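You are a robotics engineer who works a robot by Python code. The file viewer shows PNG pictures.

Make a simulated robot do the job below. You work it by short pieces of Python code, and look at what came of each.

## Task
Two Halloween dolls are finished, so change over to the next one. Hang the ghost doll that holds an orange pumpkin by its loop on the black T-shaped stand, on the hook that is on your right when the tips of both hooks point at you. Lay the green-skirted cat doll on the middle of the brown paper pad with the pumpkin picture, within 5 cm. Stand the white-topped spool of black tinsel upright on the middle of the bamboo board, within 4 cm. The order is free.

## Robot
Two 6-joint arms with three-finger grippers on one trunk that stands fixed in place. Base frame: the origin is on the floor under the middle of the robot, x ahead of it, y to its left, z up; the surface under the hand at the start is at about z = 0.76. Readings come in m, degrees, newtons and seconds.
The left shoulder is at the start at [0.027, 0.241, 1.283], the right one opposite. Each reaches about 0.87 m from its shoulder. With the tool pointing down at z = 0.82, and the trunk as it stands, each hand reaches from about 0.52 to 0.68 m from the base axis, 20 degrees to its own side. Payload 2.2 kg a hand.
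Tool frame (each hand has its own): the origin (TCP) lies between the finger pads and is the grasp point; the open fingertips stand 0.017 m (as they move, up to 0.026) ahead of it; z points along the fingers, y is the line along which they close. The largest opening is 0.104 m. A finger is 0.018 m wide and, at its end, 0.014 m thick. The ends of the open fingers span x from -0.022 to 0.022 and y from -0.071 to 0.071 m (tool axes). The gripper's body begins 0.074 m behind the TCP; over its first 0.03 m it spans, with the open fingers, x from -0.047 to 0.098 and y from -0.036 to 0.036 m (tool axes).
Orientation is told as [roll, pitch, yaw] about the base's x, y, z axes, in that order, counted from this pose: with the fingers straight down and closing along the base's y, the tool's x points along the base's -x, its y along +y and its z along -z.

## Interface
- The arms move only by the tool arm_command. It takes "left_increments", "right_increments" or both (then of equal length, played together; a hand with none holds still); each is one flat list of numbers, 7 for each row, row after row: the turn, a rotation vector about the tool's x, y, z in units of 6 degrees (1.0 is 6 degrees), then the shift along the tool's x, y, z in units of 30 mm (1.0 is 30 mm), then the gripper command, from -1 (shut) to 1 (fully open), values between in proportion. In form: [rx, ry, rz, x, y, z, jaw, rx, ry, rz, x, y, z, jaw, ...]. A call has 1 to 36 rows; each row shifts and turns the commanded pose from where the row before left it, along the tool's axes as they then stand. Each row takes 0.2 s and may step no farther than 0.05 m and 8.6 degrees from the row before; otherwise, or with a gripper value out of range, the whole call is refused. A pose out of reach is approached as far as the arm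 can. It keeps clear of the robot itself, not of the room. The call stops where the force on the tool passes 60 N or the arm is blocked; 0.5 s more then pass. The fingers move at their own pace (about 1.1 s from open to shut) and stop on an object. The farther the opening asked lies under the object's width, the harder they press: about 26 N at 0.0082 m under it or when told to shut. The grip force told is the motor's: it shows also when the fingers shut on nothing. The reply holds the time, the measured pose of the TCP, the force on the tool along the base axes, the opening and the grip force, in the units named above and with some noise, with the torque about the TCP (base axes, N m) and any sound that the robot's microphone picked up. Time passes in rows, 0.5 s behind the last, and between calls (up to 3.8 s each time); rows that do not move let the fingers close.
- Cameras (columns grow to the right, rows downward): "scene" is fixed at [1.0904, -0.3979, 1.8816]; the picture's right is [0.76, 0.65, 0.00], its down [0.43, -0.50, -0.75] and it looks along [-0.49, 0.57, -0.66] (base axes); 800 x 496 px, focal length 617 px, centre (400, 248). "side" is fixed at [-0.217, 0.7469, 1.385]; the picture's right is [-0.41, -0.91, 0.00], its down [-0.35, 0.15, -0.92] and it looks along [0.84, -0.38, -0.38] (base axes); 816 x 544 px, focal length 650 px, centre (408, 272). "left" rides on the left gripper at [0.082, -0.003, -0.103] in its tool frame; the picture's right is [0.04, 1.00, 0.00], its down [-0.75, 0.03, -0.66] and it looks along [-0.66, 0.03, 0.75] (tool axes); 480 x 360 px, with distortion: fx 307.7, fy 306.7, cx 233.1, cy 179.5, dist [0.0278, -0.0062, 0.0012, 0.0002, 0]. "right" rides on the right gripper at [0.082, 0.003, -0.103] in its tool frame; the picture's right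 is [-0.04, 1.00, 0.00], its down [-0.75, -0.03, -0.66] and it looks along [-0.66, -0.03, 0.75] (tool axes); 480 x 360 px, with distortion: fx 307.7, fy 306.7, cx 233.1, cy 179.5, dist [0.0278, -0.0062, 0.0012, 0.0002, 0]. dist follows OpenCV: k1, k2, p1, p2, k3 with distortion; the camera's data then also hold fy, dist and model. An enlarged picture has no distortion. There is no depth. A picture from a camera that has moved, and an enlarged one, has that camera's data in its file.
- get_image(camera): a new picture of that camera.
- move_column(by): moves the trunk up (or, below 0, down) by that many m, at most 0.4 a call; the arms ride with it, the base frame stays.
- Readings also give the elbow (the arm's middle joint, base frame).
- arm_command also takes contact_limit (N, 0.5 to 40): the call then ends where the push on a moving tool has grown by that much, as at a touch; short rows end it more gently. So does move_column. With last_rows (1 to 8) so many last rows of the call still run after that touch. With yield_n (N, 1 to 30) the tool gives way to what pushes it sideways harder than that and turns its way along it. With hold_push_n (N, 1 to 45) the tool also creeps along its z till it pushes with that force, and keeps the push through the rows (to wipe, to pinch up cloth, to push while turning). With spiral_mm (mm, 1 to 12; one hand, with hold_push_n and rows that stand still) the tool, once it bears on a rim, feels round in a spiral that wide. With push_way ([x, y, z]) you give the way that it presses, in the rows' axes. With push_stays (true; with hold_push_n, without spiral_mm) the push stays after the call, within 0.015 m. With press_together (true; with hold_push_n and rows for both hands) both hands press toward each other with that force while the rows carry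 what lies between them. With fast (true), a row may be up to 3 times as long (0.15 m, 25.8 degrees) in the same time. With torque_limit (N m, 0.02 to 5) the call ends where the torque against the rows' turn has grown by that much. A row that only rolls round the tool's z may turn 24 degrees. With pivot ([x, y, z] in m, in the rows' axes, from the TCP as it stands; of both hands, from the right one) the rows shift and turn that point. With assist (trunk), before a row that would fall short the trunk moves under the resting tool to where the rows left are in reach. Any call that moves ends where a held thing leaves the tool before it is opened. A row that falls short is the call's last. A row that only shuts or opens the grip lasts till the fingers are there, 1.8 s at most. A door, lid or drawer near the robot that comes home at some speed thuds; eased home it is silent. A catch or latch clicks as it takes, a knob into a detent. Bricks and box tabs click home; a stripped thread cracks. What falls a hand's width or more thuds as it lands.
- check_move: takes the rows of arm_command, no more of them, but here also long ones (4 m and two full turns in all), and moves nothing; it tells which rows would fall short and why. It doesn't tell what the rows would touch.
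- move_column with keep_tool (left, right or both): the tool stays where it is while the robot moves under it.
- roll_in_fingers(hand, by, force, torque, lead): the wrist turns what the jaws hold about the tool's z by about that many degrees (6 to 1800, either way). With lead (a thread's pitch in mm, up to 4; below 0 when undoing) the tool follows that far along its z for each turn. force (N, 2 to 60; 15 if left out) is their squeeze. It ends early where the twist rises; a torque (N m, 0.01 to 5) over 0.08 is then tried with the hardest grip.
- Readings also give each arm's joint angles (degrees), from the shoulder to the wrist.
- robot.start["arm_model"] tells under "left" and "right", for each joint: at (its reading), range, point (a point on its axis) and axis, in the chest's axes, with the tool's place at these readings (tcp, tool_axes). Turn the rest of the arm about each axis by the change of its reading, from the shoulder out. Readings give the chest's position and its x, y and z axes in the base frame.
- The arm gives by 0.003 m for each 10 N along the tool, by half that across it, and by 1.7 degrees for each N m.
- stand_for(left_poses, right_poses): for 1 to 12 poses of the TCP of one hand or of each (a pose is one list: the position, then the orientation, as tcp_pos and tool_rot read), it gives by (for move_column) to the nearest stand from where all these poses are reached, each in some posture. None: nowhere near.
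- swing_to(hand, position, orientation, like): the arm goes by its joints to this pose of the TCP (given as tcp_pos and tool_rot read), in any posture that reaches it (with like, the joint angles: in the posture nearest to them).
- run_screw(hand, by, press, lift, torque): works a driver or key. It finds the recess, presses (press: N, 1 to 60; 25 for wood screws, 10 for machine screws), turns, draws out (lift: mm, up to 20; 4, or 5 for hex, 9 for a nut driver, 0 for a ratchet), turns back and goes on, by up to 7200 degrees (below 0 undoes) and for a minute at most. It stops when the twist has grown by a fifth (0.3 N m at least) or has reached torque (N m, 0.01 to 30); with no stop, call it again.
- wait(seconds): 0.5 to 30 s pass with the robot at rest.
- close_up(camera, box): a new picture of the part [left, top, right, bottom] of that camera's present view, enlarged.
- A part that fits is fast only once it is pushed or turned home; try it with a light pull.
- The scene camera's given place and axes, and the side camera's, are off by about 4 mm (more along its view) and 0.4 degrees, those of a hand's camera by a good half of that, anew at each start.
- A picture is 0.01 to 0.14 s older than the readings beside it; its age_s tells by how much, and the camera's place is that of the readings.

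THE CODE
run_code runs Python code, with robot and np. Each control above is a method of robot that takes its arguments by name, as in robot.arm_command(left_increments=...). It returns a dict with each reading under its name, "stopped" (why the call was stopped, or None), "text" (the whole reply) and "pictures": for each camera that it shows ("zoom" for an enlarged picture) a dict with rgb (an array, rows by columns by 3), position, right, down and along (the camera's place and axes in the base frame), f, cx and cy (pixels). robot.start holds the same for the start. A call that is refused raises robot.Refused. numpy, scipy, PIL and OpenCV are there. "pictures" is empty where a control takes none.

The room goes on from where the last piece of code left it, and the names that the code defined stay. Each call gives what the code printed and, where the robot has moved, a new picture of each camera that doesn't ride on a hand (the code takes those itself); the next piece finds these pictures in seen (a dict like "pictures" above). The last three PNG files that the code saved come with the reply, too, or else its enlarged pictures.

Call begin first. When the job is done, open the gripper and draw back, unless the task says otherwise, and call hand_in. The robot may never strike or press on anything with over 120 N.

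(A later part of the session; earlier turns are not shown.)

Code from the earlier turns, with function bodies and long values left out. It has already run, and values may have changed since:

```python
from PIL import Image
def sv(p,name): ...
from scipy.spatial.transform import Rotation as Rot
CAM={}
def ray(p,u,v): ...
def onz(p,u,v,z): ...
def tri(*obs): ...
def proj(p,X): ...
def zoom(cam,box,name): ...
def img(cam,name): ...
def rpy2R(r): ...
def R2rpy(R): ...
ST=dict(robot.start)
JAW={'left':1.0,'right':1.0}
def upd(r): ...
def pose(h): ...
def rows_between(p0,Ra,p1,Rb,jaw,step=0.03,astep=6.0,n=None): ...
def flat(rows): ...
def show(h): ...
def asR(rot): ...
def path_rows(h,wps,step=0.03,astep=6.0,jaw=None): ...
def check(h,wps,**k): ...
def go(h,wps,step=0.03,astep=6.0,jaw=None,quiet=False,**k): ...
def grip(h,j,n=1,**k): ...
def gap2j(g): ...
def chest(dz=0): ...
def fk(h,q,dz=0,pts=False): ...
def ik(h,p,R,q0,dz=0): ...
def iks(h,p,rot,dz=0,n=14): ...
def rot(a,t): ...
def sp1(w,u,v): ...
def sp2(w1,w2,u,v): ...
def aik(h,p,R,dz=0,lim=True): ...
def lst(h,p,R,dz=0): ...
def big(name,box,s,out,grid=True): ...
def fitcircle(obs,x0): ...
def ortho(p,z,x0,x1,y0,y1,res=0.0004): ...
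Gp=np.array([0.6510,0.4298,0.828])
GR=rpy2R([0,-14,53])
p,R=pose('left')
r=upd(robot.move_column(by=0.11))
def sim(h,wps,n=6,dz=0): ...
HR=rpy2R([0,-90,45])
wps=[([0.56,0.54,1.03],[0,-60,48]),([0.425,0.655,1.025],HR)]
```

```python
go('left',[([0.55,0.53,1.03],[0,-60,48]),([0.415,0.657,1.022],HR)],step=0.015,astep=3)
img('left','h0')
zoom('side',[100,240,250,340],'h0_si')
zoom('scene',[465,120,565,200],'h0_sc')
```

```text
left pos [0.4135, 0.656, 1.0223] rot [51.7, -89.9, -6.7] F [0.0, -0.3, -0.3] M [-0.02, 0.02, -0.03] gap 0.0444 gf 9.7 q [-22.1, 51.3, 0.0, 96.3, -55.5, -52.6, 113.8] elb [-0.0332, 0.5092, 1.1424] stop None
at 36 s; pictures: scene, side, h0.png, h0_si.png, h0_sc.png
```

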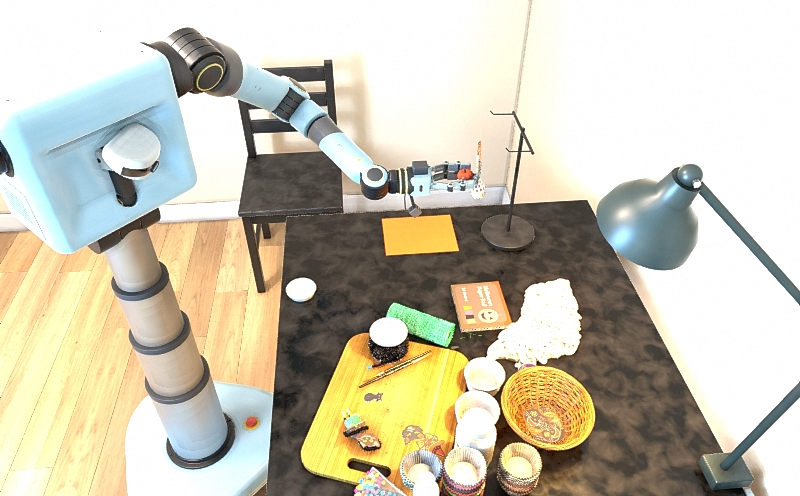

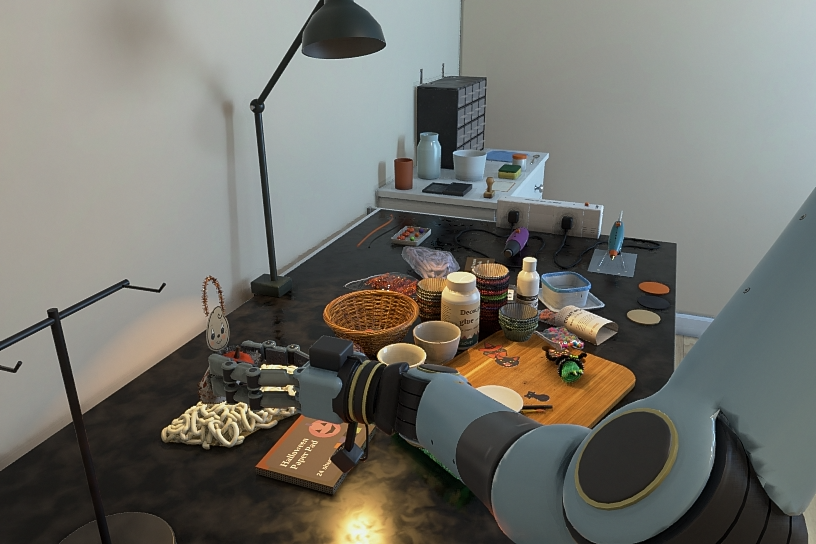

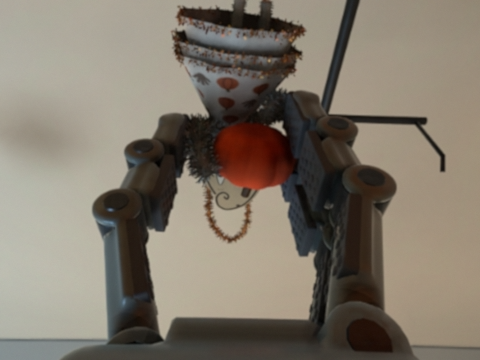

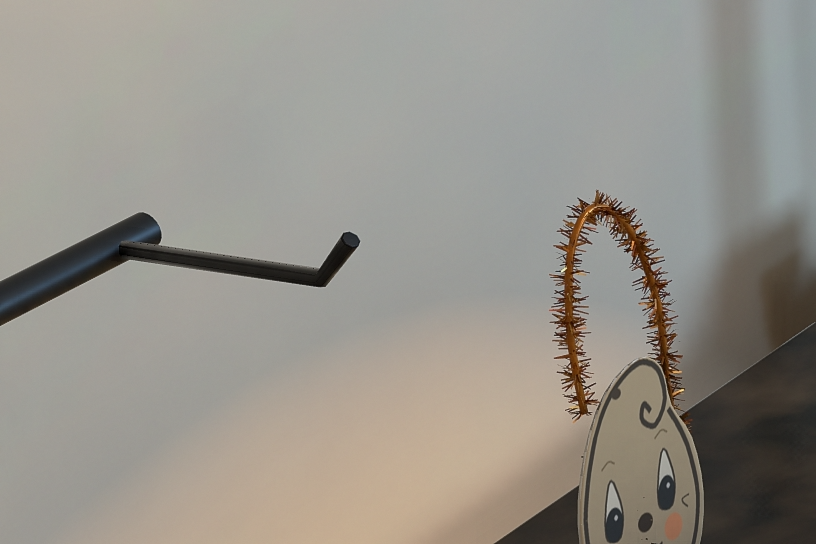

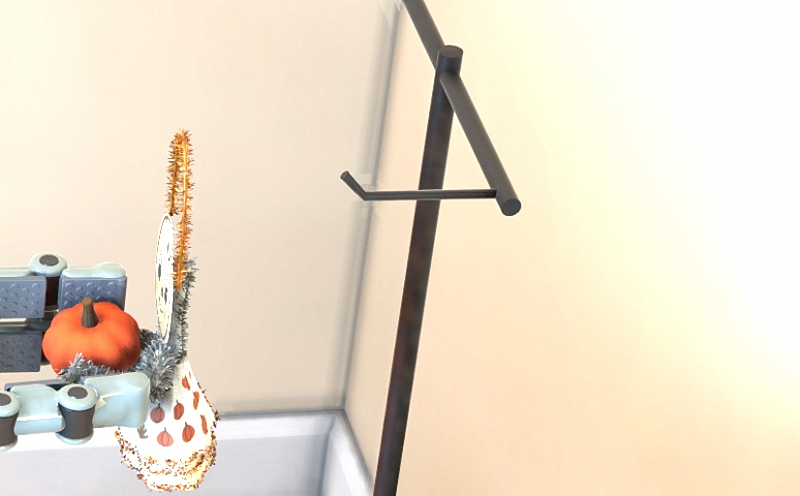

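```python
a,b=CAM['h0_sc'],CAM['h0_si']
tip,e1=tri((a,345,176),(b,350,240));bend,e2=tri((a,364,196),(b,322,277));root,e3=tri((a,497,194),(b,123,250))
lt,e4=tri((a,182,137),(b,599,207));ht,e5=tri((a,168,215),(b,645,358))
print(tip,bend,root,lt,ht,e1,e2,e3,e4,e5)
hd=root-bend;print('hook dir',np.degrees(np.arctan2(hd[1],hd[0])),np.linalg.norm(hd))
p,R=pose('left')
for n,x in(('lt',lt),('ht',ht),('tip',tip),('bend',bend),('root',root)): print(n,R.T@(x-p),proj(CAM['h0'],x))
# loop outline on its plane from side camera
n=R[:,2]
for uv in[(582,415),(570,340),(570,270),(580,225),(599,207),(625,225),(652,280),(667,350)]:
    o,d=ray(b,*uv);x=o+d*((lt-o)@n)/(d@n);print(R.T@(x-p))
```

```text
[0.4761 0.7221 1.1017] [0.482  0.7281 1.0923] [0.5185 0.7646 1.0903] [0.429  0.6789 1.12  ] [0.4292 0.6739 1.0875] [0.0059, 0.0059] [0.0059, 0.0059] [0.0055, 0.0055] [0.0056, 0.0056] [0.0053, 0.0053]
hook dir 45.039069316682024 0.05160230335793788
lt [-0.0977  0.0054  0.027 ] [233.0977 250.1868]
ht [-0.0652  0.0017  0.0237] [229.2496 223.3144]
tip [-0.0795  0.0026  0.0909] [230.5958 172.5034]
bend [-0.0701  0.0026  0.0994] [231.1227 157.2264]
root [-0.0682  0.0027  0.151 ] [231.5129 122.829 ]
[-0.066   0.0238  0.027 ]
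[-0.0819  0.0244  0.027 ]
[-0.0952  0.0219  0.027 ]
[-0.1026  0.0176  0.027 ]
[-0.1039  0.0116  0.027 ]
[-0.0975  0.0048  0.027 ]
[-0.0836 -0.0011  0.027 ]
[-0.0678 -0.003   0.027 ]
at 36 s; pictures: none, as the robot has not moved
```

```python
p,R=pose('left')
def rel(h,d,**k):
    # shift of the commanded pose, base axes, no turn
    d=np.array(d,float);p,R=pose(h);step=k.pop('step',0.005);n=max(1,int(np.ceil(np.linalg.norm(d)/step)))
    rows=[[0,0,0]+list(R.T@d/n/0.03)+[JAW[h]]]*n
    r=upd(robot.arm_command(**{h+'_increments':flat(rows)},**k))
    if 'sound' in r['text'] or 'short' in r['text']: print(r['text'])
    show(h);return r
F=np.array([0.7071,0.7071,0]);L=np.array([-0.7071,0.7071,0]);U=np.array([0,0,1.])
rel('left',F*0.052-L*0.002-U*0.006,step=0.006)
img('left','h1')
zoom('side',[115,255,205,315],'h1_si')
zoom('scene',[480,125,550,175],'h1_sc')
```

```text
left pos [0.4517, 0.6925, 1.0162] rot [7.8, -89.9, 37.2] F [-0.1, 1.0, -0.3] M [-0.03, 0.02, 0.0] gap 0.0444 gf 10.1 q [-11.5, 48.2, 0.0, 84.5, -58.2, -43.2, 113.3] elb [0.0052, 0.4954, 1.1242] stop None
at 38 s; pictures: scene, side, h1.png, h1_si.png, h1_sc.png
```

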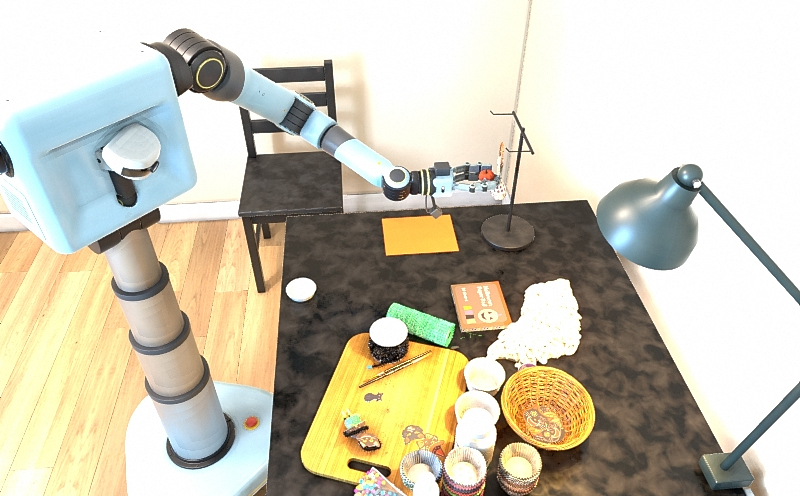

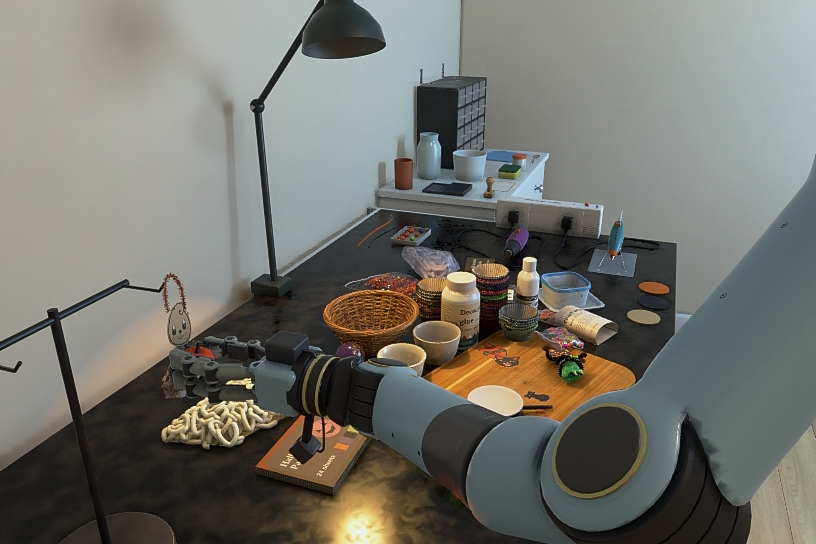

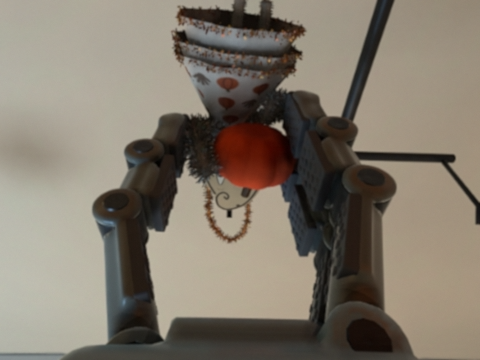

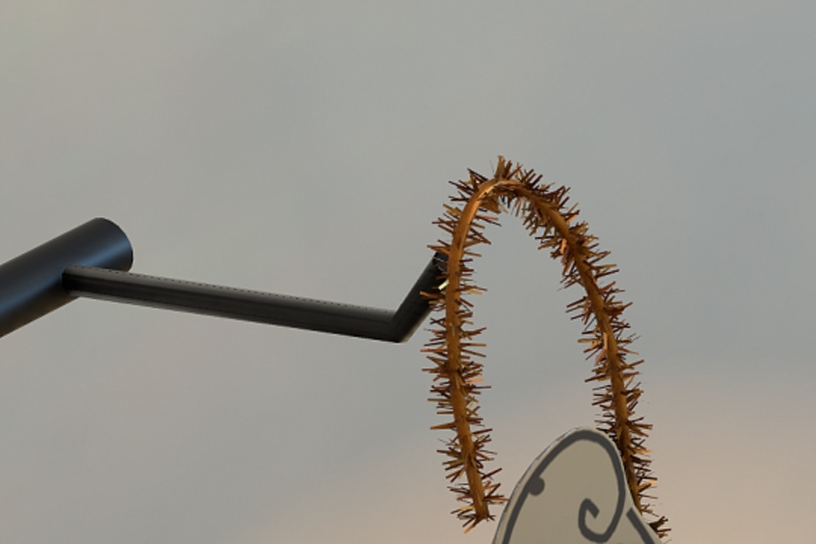

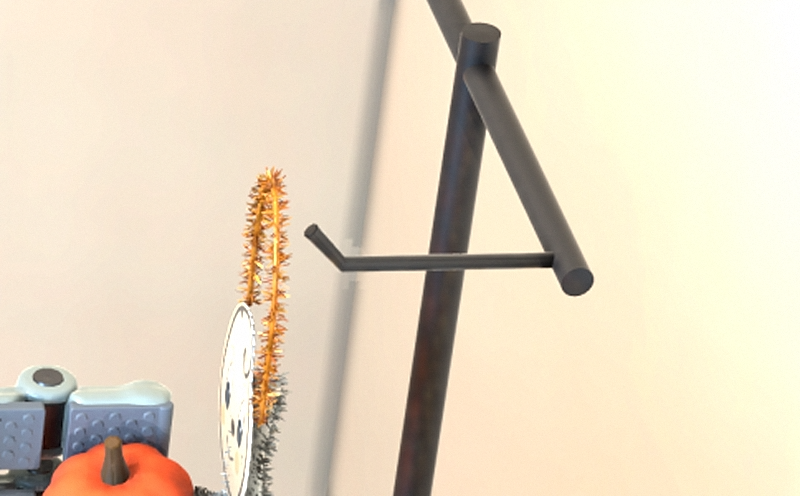

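```python
rel('left',F*0.02,step=0.003,contact_limit=2.5)
zoom('side',[115,255,205,315],'h2_si')
if not ST['stopped']:
    rel('left',F*0.023,step=0.003,contact_limit=2.5)
img('left','h2')
zoom('side',[105,255,195,315],'h3_si')
zoom('scene',[480,125,550,175],'h3_sc')
```

```text
left pos [0.4661, 0.7081, 1.0172] rot [16.0, -90.0, 29.1] F [0.4, 0.8, 0.1] M [-0.03, 0.0, 0.02] gap 0.0444 gf 10.2 q [-7.4, 47.3, 0.0, 79.7, -59.8, -39.7, 113.7] elb [0.0216, 0.4925, 1.1181] stop None
left pos [0.4824, 0.7234, 1.0162] rot [35.8, -90.0, 9.3] F [0.3, -0.2, 0.3] M [-0.01, 0.0, -0.01] gap 0.0444 gf 10.3 q [-2.4, 46.1, 0.0, 73.9, -62.3, -35.7, 114.4] elb [0.042, 0.4889, 1.1125] stop None
at 42 s; pictures: scene, side, h2.png, h3_si.png, h3_sc.png
```

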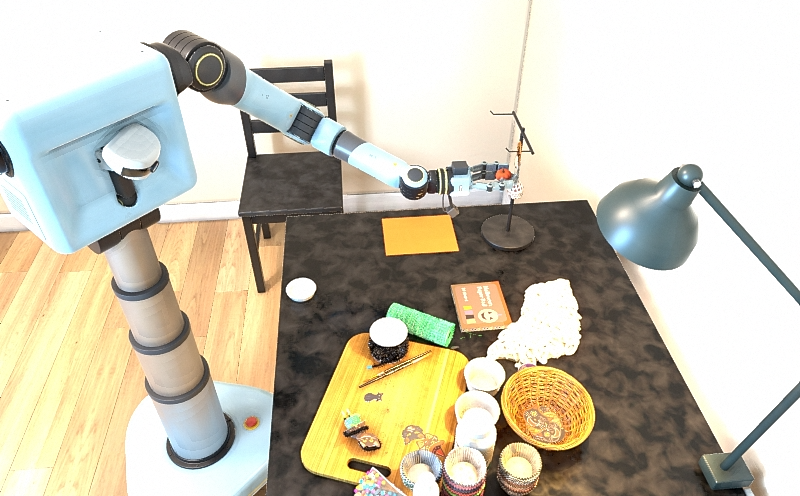

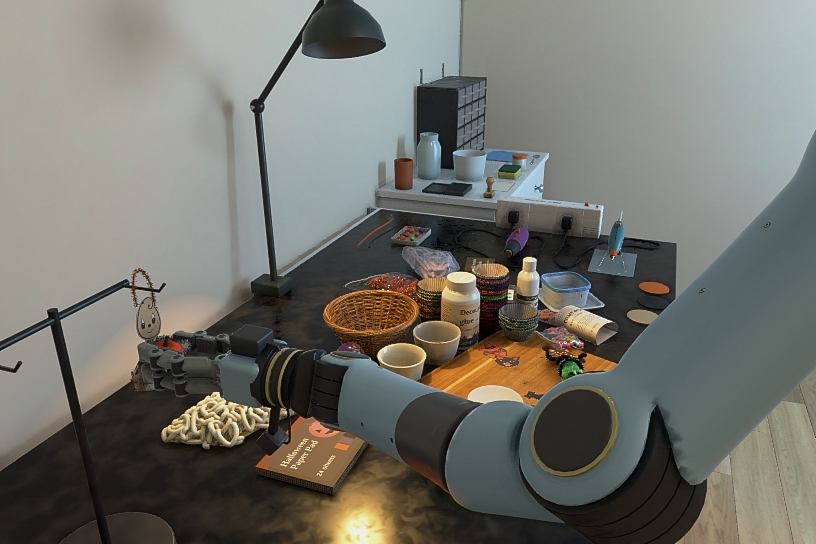

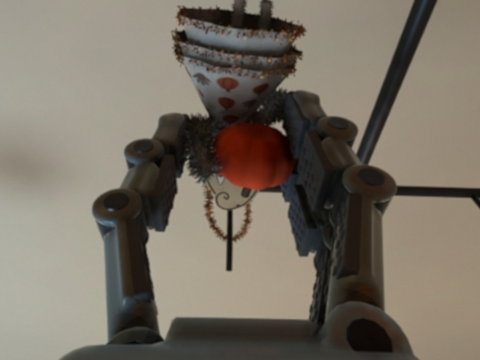

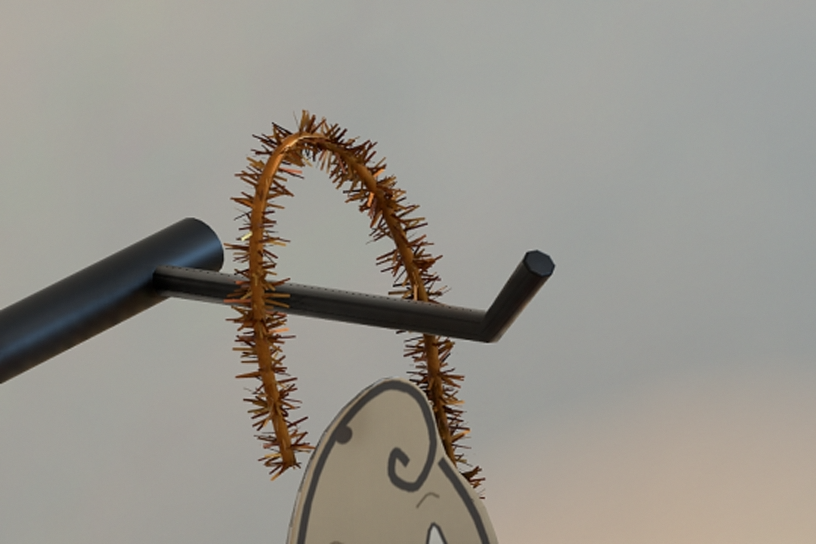

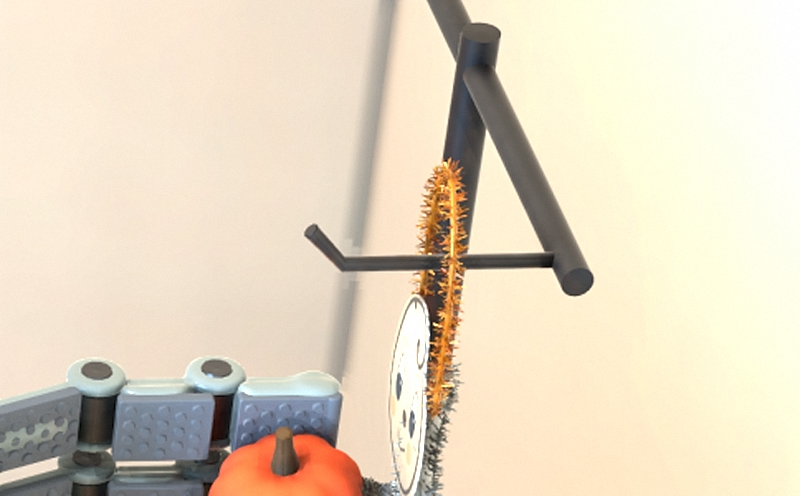

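```python
rel('left',-U*0.016,step=0.002,contact_limit=1.5)
zoom('side',[105,255,195,315],'h4_si')
zoom('scene',[490,130,545,170],'h4_sc')
```

```text
left pos [0.4823, 0.7233, 1.0003] rot [5.0, -90.0, 40.2] F [0.1, 0.0, 0.5] M [0.01, 0.01, 0.01] gap 0.0444 gf 9.9 q [-0.8, 44.0, 0.0, 70.5, -67.5, -34.4, 117.8] elb [0.047, 0.4781, 1.106] stop None
at 44 s; pictures: scene, side, h4_si.png, h4_sc.png
```

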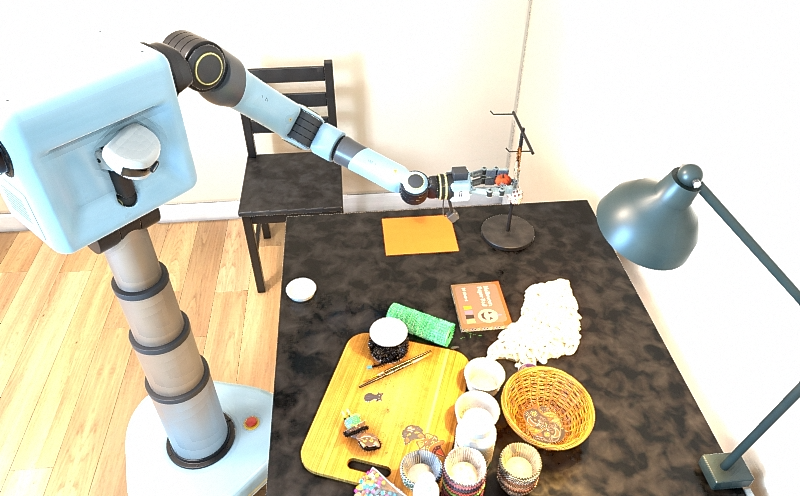

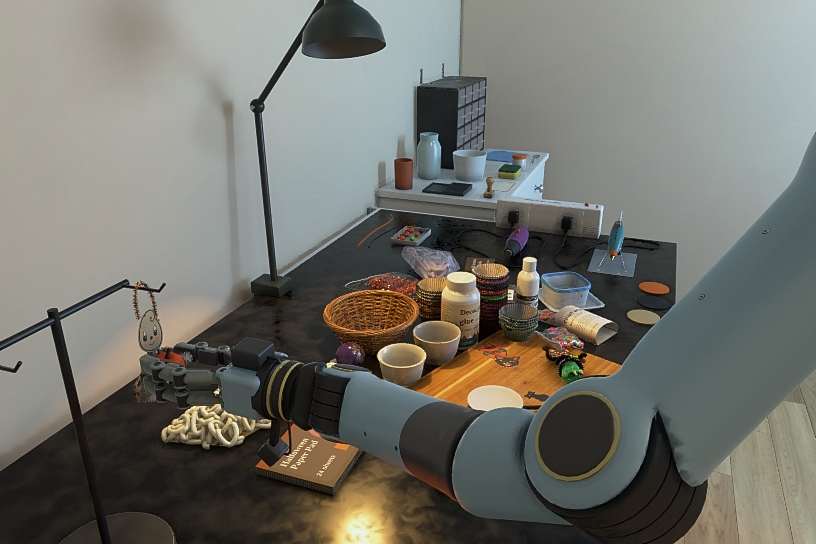

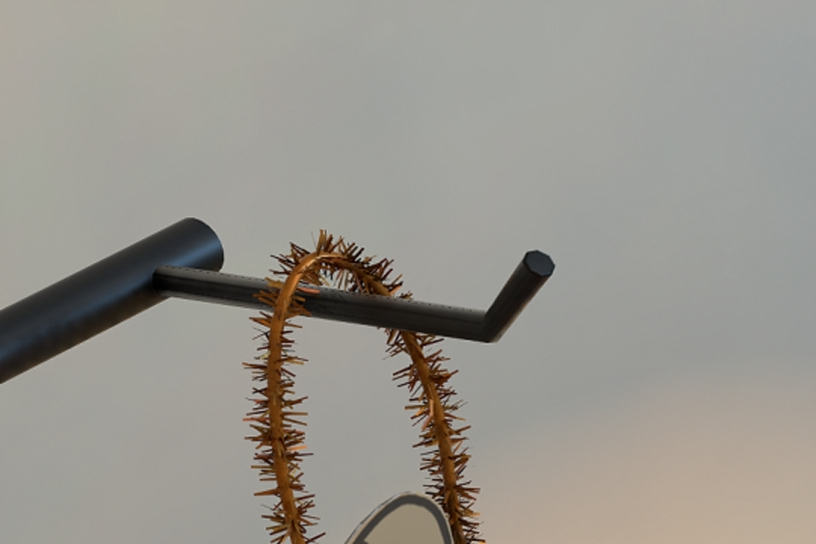

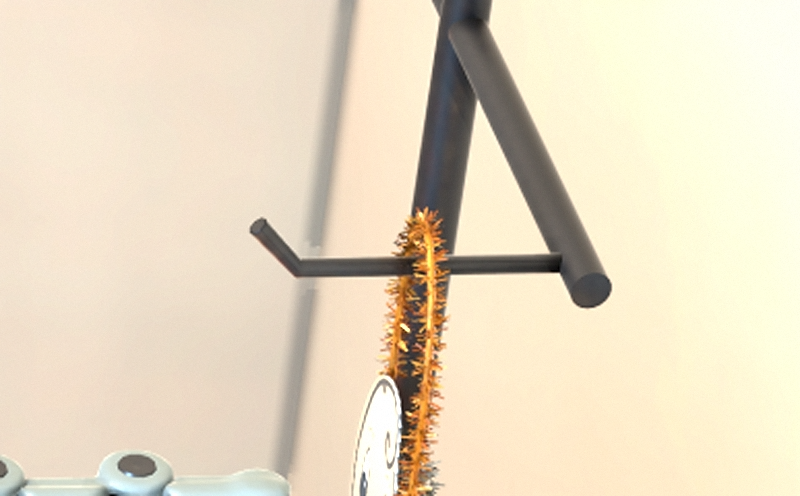

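```python
rel('left',-U*0.0025,step=0.0008,contact_limit=1.5)
zoom('side',[105,255,195,315],'h5_si')
grip('left',gap2j(0.0445),2)
grip('left',gap2j(0.050),2)
grip('left',gap2j(0.060),2)
grip('left',gap2j(0.085),3)
img('left','h5')
zoom('side',[60,260,285,410],'h6_si')
```

```text
left pos [0.4839, 0.7229, 0.9971] rot [175.2, -89.8, -130.3] F [0.1, -0.4, 0.7] M [0.04, 0.01, -0.01] gap 0.0439 gf 9.7 q [-0.7, 43.7, 0.0, 69.8, -69.1, -34.2, 119.2] elb [0.048, 0.4771, 1.1049] stop stopped in row 4 (left hand): the force on the tool changed by as much as was asked; the commanded pose now lies on the row's line, as far along as the tool got
left pos [0.4815, 0.7243, 0.9979] rot [-129.7, -89.9, 174.6] F [0.5, 0.4, 0.6] M [-0.01, 0.01, -0.02] gap 0.0446 gf 0.7 q [-0.8, 43.8, 0.0, 69.8, -69.0, -34.1, 119.4] elb [0.0462, 0.4809, 1.1039] stop None
left pos [0.4821, 0.7238, 0.9981] rot [-127.4, -89.8, 172.3] F [-0.4, -0.7, 0.1] M [-0.01, -0.01, 0.03] gap 0.05 gf 0.1 q [-0.8, 43.8, 0.0, 69.9, -68.8, -34.1, 119.2] elb [0.0462, 0.4809, 1.1039] stop None
left pos [0.4816, 0.7233, 0.9978] rot [-126.7, -89.7, 171.6] F [0.3, 1.1, 0.9] M [-0.03, 0.01, 0.0] gap 0.0599 gf 0.1 q [-0.9, 43.8, 0.0, 70.0, -68.7, -34.2, 119.2] elb [0.0462, 0.4809, 1.1039] stop None
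left pos [0.4818, 0.7234, 0.9984] rot [-125.6, -89.7, 170.7] F [0.0, 0.5, -0.1] M [-0.04, -0.01, 0.03] gap 0.0846 gf 0.0 q [-0.9, 43.9, 0.0, 70.1, -68.6, -34.2, 119.0] elb [0.0485, 0.4787, 1.103] stop None
at 50 s; pictures: scene, side, h5_si.png, h5.png, h6_si.png
```

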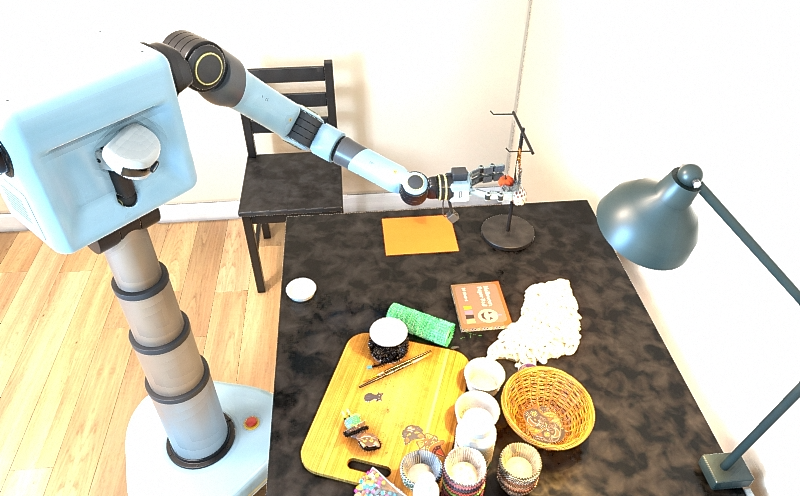

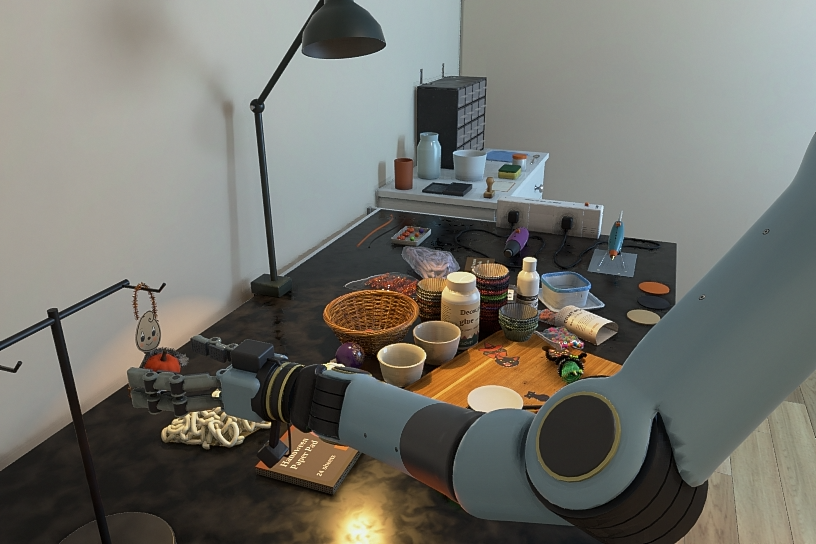

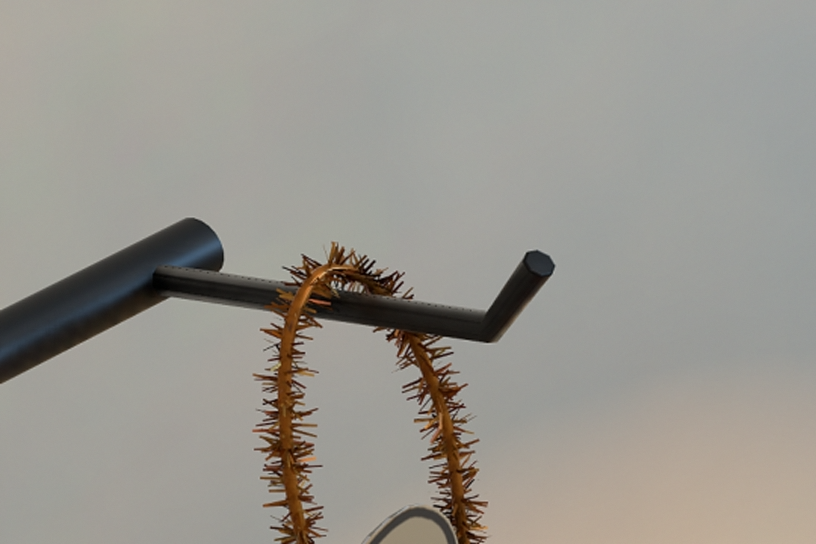

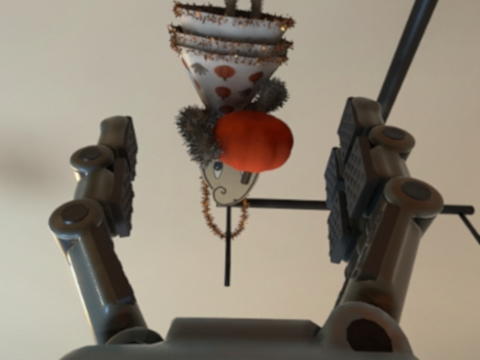

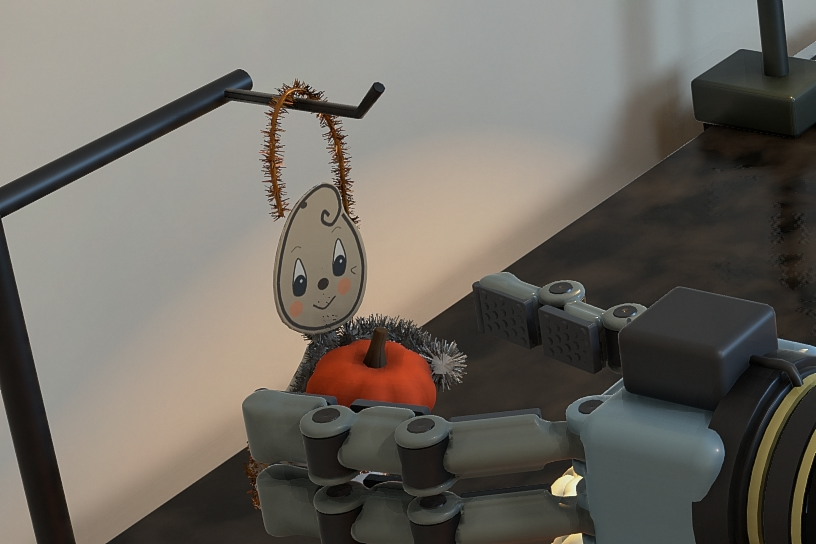

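```python
rel('left',-F*0.08,step=0.01)
zoom('side',[60,260,285,410],'h7_si')
wps=[([0.53,0.50,1.04],[0,-55,40]),([0.56,0.30,1.02],[0,-10,10]),([0.54,0.13,0.95],[0,0,-10])]
sim('left',wps,n=4);check('left',wps)
```

```text
left pos [0.4267, 0.6674, 0.9986] rot [-125.3, -89.8, 170.2] F [0.2, 0.1, -0.9] M [-0.06, 0.0, 0.0] gap 0.0846 gf 0.0 q [-16.6, 46.3, 0.0, 88.6, -61.5, -46.9, 115.6] elb [-0.016, 0.489, 1.1174] stop None
[0.453 0.626 1.009] [-14  46   0  97 -42 -48  95] 46 elb [-0.01  0.49  1.11] wr [0.3  0.48 1.04] cam [0.37 0.55 0.94]
[0.478 0.584 1.019] [ -9  43   0 103 -25 -54  76] 40 elb [0.01 0.48 1.1 ] wr [0.33 0.45 1.08] cam [0.39 0.5  0.97]
[0.504 0.542 1.03 ] [ -1  38   0 106 -13 -63  59] 37 elb [0.05 0.45 1.08] wr [0.36 0.42 1.12] cam [0.41 0.46 1.  ]
[0.53 0.5  1.04] [  9  31   0 106  -7 -73  47] 37 elb [0.09 0.42 1.07] wr [0.4  0.39 1.16] cam [0.43 0.42 1.03]
[0.538 0.45  1.035] [ 14  26   0 106   0 -84  34] 30 elb [0.13 0.39 1.06] wr [0.42 0.37 1.19] cam [0.43 0.38 1.05]
[0.545 0.4   1.03 ] [ 21  20   0 103   4 -95  23] 20 elb [0.16 0.36 1.06] wr [0.45 0.34 1.21] cam [0.43 0.35 1.07]
[0.552 0.35  1.025] [  28   14    0   97    5 -104   15] 10 elb [0.2  0.32 1.07] wr [0.48 0.32 1.22] cam [0.44 0.31 1.09]
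[0.56 0.3  1.02] [  35    8    0   88    6 -112    9] 3 elb [0.24 0.29 1.09] wr [0.52 0.29 1.23] cam [0.46 0.28 1.11]
[0.555 0.258 1.002] [  34    2    0   86    1 -112    4] 2 elb [0.24 0.25 1.08] wr [0.53 0.25 1.21] cam [0.46 0.25 1.09]
[0.55  0.215 0.985] [  34   -4    0   84   -4 -111    0] 3 elb [0.23 0.22 1.08] wr [0.53 0.21 1.2 ] cam [0.46 0.21 1.08]
[0.545 0.172 0.968] [  33   -9    0   80   -9 -110   -3] 4 elb [0.23 0.19 1.08] wr [0.54 0.17 1.18] cam [0.46 0.18 1.07]
[0.54 0.13 0.95] [  34  -14    0   75  -12 -108   -6] 6 elb [0.23 0.16 1.09] wr [0.54 0.13 1.16] cam [0.46 0.14 1.05]
left hand would fall short: row 23 (row 23: the arm would meet the robot's body; short by 0.012 m and 1.0 degrees; the last pose is in reach with the trunk moved by 0.1 m; with assist the robot looks for a place from which the rows are in reach)
at 53 s; pictures: scene, side, h7_si.png
```

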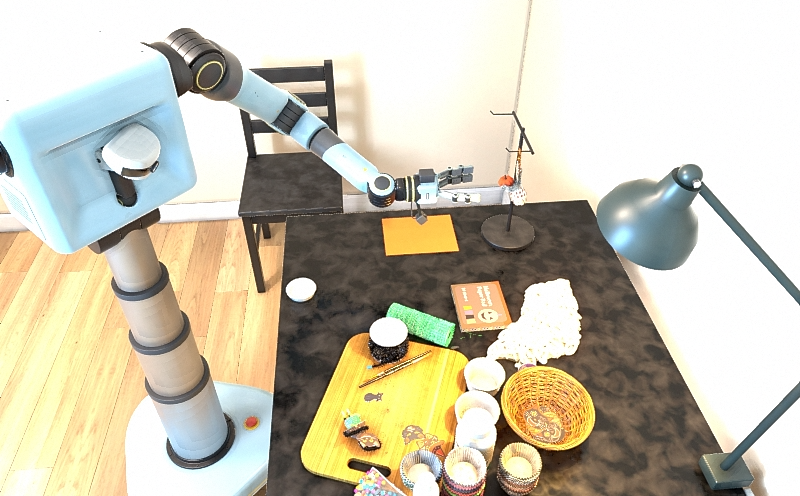

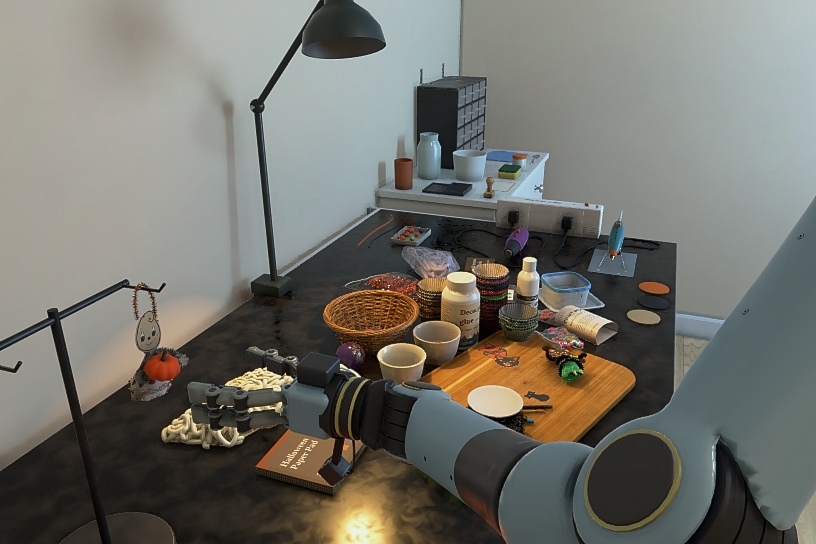

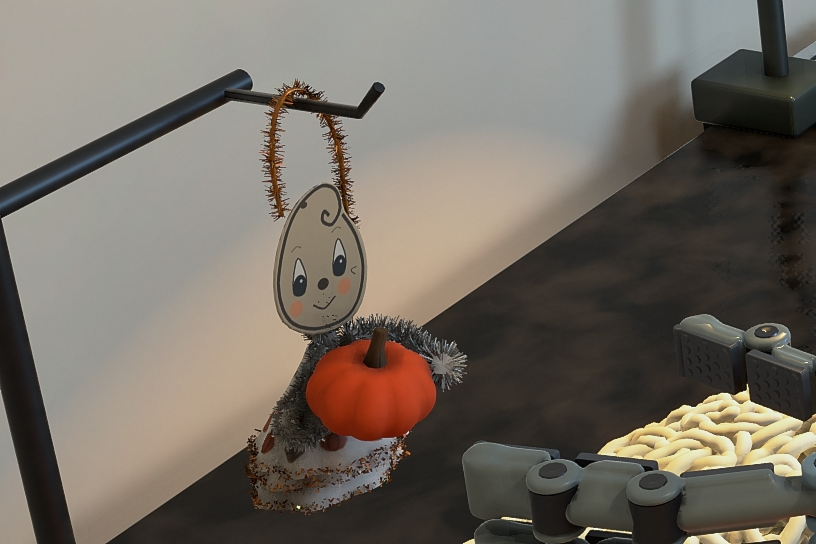

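```python
wps=[([0.53,0.50,1.04],[0,-55,40]),([0.56,0.32,1.02],[0,-12,10]),([0.53,0.22,0.97],[0,-3,-10])]
r=check('left',wps)
if 'every row' in r['text']:
    go('left',wps,step=0.025,astep=4,jaw=1.0)
    img('left','c0')
```

```text
every row is in reach
left pos [0.5286, 0.2192, 0.9694] rot [0.2, -3.1, -9.8] F [0.4, -0.2, 0.5] M [-0.02, -0.01, 0.03] gap 0.104 gf 0.0 q [30.5, -2.9, 0.0, 86.1, -2.4, -112.8, -9.4] elb [0.2219, 0.224, 1.071] stop None
at 59 s; pictures: scene, side, c0.png
```

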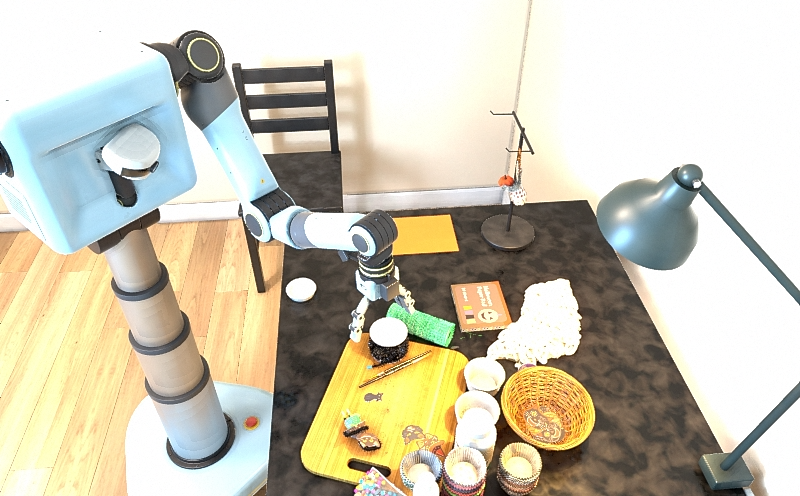

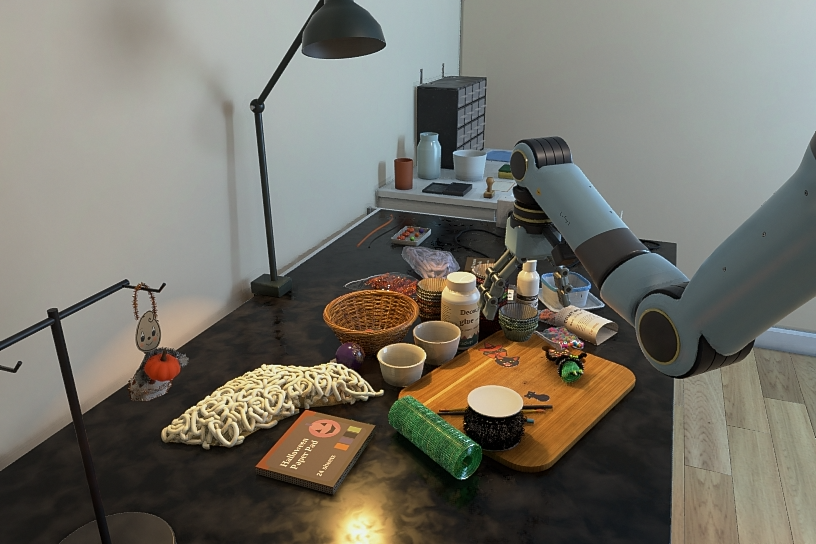

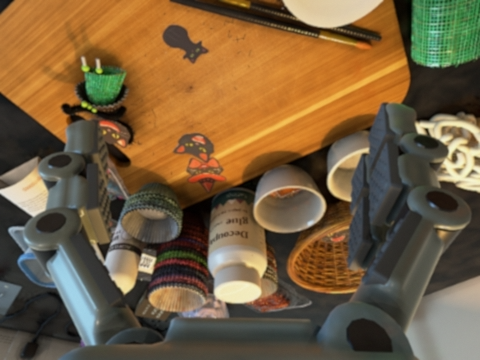

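```python
for wp in ([([0.57,0.10,0.91],[0,0,-12])],[([0.565,0.085,0.90],[-8,0,-12])],[([0.565,0.085,0.90],[-8,-10,-12])],[([0.565,0.08,0.90],[0,0,-12])]):
    print(wp);sim('left',wp,n=1);check('left',wp)
```

```text
[([0.57, 0.1, 0.91], [0, 0, -12])]
[0.57 0.1  0.91] [ 40 -15   0  56 -12 -97  -4] 8 elb [0.26 0.15 1.12] wr [0.57 0.1  1.12] cam [0.49 0.12 1.01]
left hand would fall short: row 5 (row 5: the arm would meet the robot's body; short by 0.01 m and 0.0 degrees; the last pose is in reach with the trunk moved by 0.05 m; with assist the robot looks for a place from which the rows are in reach)
[([0.565, 0.085, 0.9], [-8, 0, -12])]
[0.565 0.085 0.9  ] [ 40 -13   0  55  -2 -96  -4] 9 elb [0.26 0.16 1.11] wr [0.57 0.11 1.11] cam [0.49 0.12 1.  ]
every row is in reach
[([0.565, 0.085, 0.9], [-8, -10, -12])]
[0.565 0.085 0.9  ] [ 32 -14   0  68  -3 -91  -7] 8 elb [0.22 0.16 1.08] wr [0.54 0.12 1.11] cam [0.47 0.12 0.99]
left hand would fall short: row 5, 6 (row 5: the arm would meet the robot's body; short by 0.005 m and 0.0 degrees; the last pose is in reach with the trunk moved by 0.1 m; with assist the robot looks for a place from which the rows are in reach)
[([0.565, 0.08, 0.9], [0, 0, -12])]
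[0.565 0.08  0.9  ] [ 40 -17   0  55 -13 -95  -2] 6 elb [0.25 0.14 1.12] wr [0.56 0.08 1.11] cam [0.48 0.1  1.  ]
left hand would fall short: row 5, 6 (row 5: the arm would meet the robot's body; short by 0.025 m and 1.0 degrees; the last pose is in reach with the trunk moved by 0.1 m; with assist the robot looks for a place from which the rows are in reach)
at 59 s; pictures: scene, side
```

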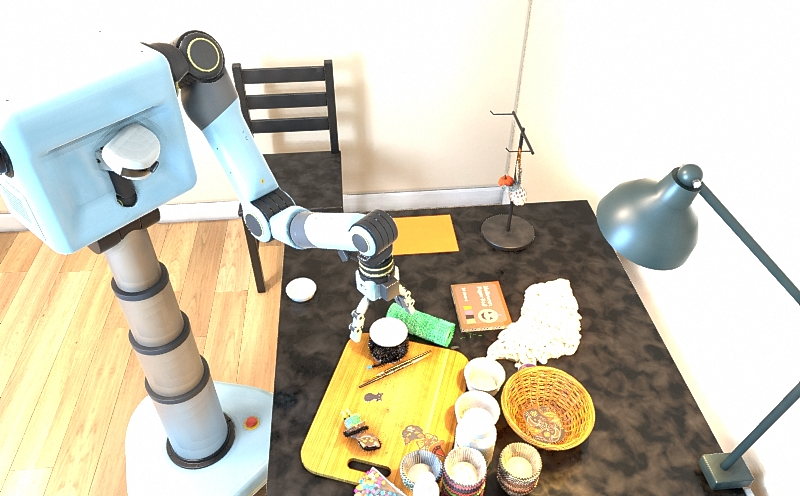

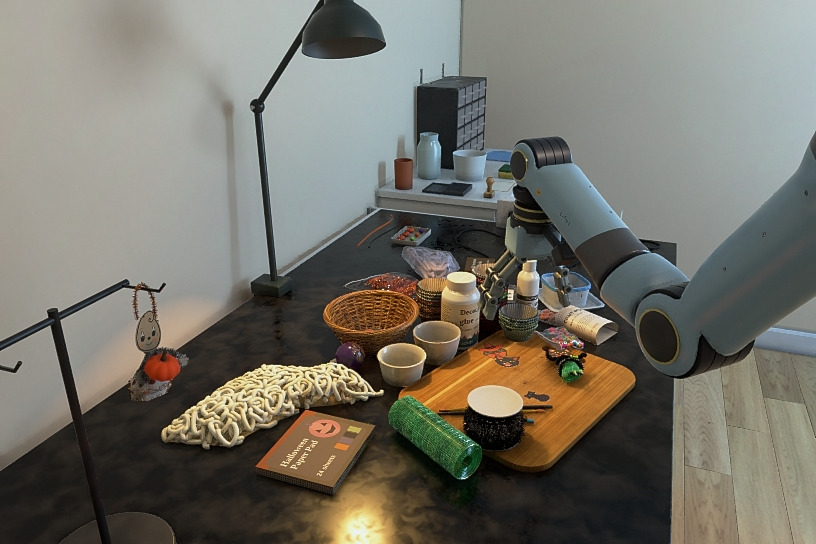

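```python
wp=[([0.51,0.13,0.92],[-10,0,-25])]
r=check('left',wp)
go('left',wp,step=0.02,astep=4)
img('left','c1')
print(proj(CAM['c1'],[0.585,0.075,0.795]))
u,v=proj(CAM['c1'],[0.585,0.075,0.795]);zoom('left',[int(u-100),max(0,int(v-75)),int(u+100),max(0,int(v-75))+150],'c1z')
go('left',[([0.555,0.085,0.89],[-9,0,-12])],step=0.02,astep=4)
img('left','c2')
u,v=proj(CAM['c2'],[0.585,0.075,0.795]);zoom('left',[int(u-120),max(0,int(v-90)),int(u+120),max(0,int(v-90))+180],'c2z')
sv(CAM['c1z'],'o1.png');sv(CAM['c2'],'o2.png');sv(CAM['c2z'],'o3.png')
```

```text
every row is in reach
left pos [0.511, 0.1308, 0.9196] rot [-10.2, -0.2, -25.0] F [-0.4, -0.9, -0.8] M [-0.01, 0.01, -0.01] gap 0.104 gf 0.0 q [29.5, -10.0, 0.0, 76.8, 0.9, -109.3, -19.7] elb [0.2122, 0.1817, 1.0727] stop None
[232.7344 157.7603]
left pos [0.5553, 0.0834, 0.8914] rot [-8.8, 0.5, -12.1] F [0.7, -0.6, -1.3] M [0.02, 0.0, 0.01] gap 0.104 gf 0.0 q [37.6, -13.4, 0.0, 57.1, -1.9, -95.9, -4.0] elb [0.2472, 0.162, 1.1061] stop None
at 62 s; pictures: scene, side, o1.png, o2.png, o3.png
```

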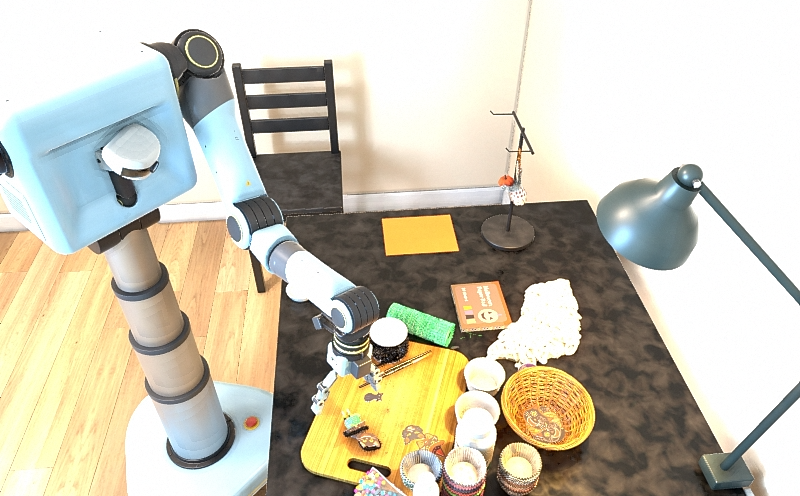

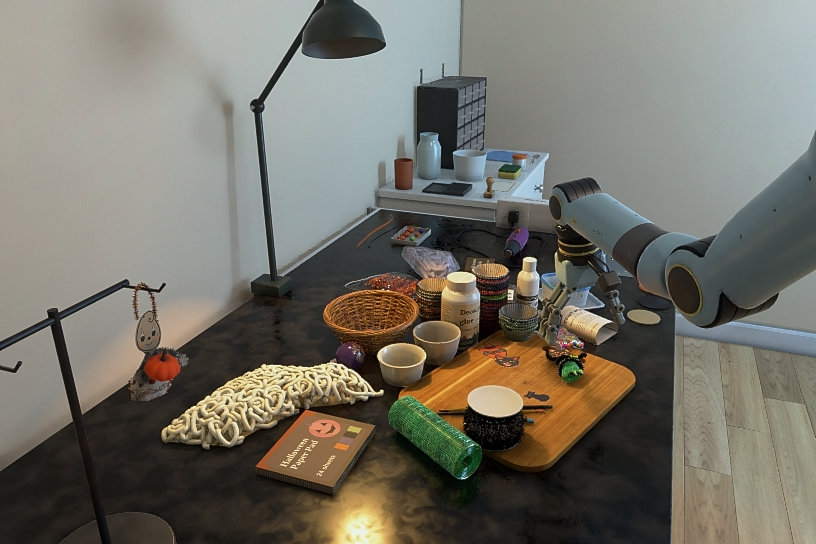

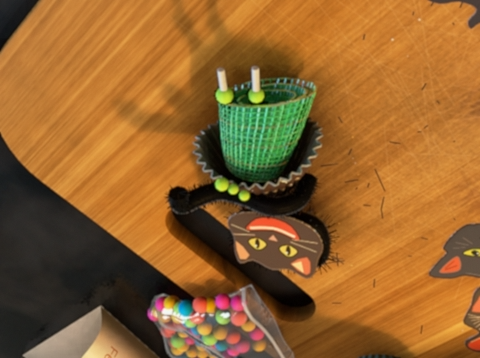

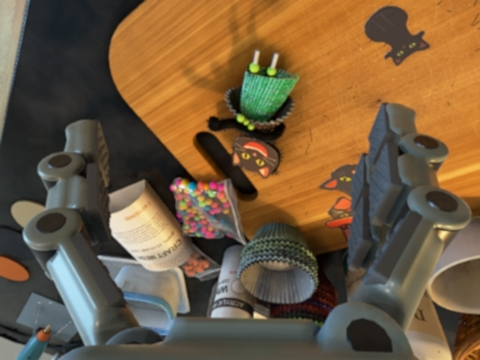

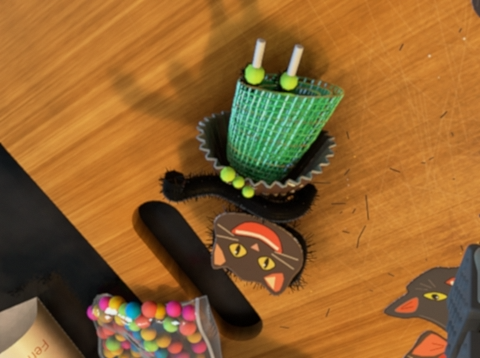

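```python
OC={
'beadL':dict(c1z=(225,96),c2z=(254,74),cat_sc=(272,161),cat_si=(482,347)),
'beadR':dict(c1z=(256,96),c2z=(289,81),cat_sc=(305,150),cat_si=(437,354)),
'b1':dict(c1z=(222,184),c2z=(228,175),cat_sc=(314,217),cat_si=(452,252)),
'b3':dict(c1z=(244,196),c2z=(248,191),cat_sc=(343,220),cat_si=(415,245)),
'eyeL':dict(c1z=(257,244),c2z=(238,250),cat_sc=(398,316),cat_si=(369,221)),
'eyeR':dict(c1z=(288,251),c2z=(267,263),cat_sc=(438,314),cat_si=(316,222)),
'hand':dict(c1z=(178,196),c2z=(173,183),cat_sc=(277,268),cat_si=(510,236)),
}
for k,o in OC.items():
    x,e=tri(*[(CAM[c],*uv) for c,uv in o.items() if c[1]!='a'])
    x2,e2=tri(*[(CAM[c],*uv) for c,uv in o.items()])
    print(k,x,e,x2,e2)
Image.fromarray(ortho(CAM['c2'],0.79,0.50,0.68,-0.02,0.18,0.0003)).save('o1.png')
Image.fromarray(ortho(CAM['cat_sc'],0.79,0.50,0.68,-0.02,0.18,0.0003)).save('o2.png')
```

```text
beadL [0.5466 0.0851 0.7984] [0.0003, 0.0003] [0.545  0.0823 0.8004] [0.0037, 0.003, 0.0074, 0.0025]
beadR [0.5498 0.096  0.7989] [0.0001, 0.0001] [0.5491 0.0929 0.7988] [0.0032, 0.0031, 0.007, 0.0024]
b1 [0.5762 0.0733 0.8081] [0.0001, 0.0001] [0.5743 0.0709 0.8101] [0.0032, 0.0029, 0.0064, 0.0022]
b3 [0.5827 0.0795 0.809 ] [0.0002, 0.0002] [0.5818 0.0767 0.8095] [0.0031, 0.0029, 0.0066, 0.0023]
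eyeL [0.6148 0.07   0.7979] [0.0, 0.0] [0.6135 0.0672 0.7985] [0.0032, 0.0031, 0.0063, 0.0018]
eyeR [0.623  0.0804 0.7961] [0.0, 0.0] [0.6219 0.0774 0.7963] [0.0032, 0.0032, 0.0069, 0.0018]
hand [0.5795 0.052  0.8043] [0.0002, 0.0002] [0.577  0.0504 0.808 ] [0.0033, 0.0029, 0.006, 0.0028]
at 62 s; pictures: o1.png, o2.png
```

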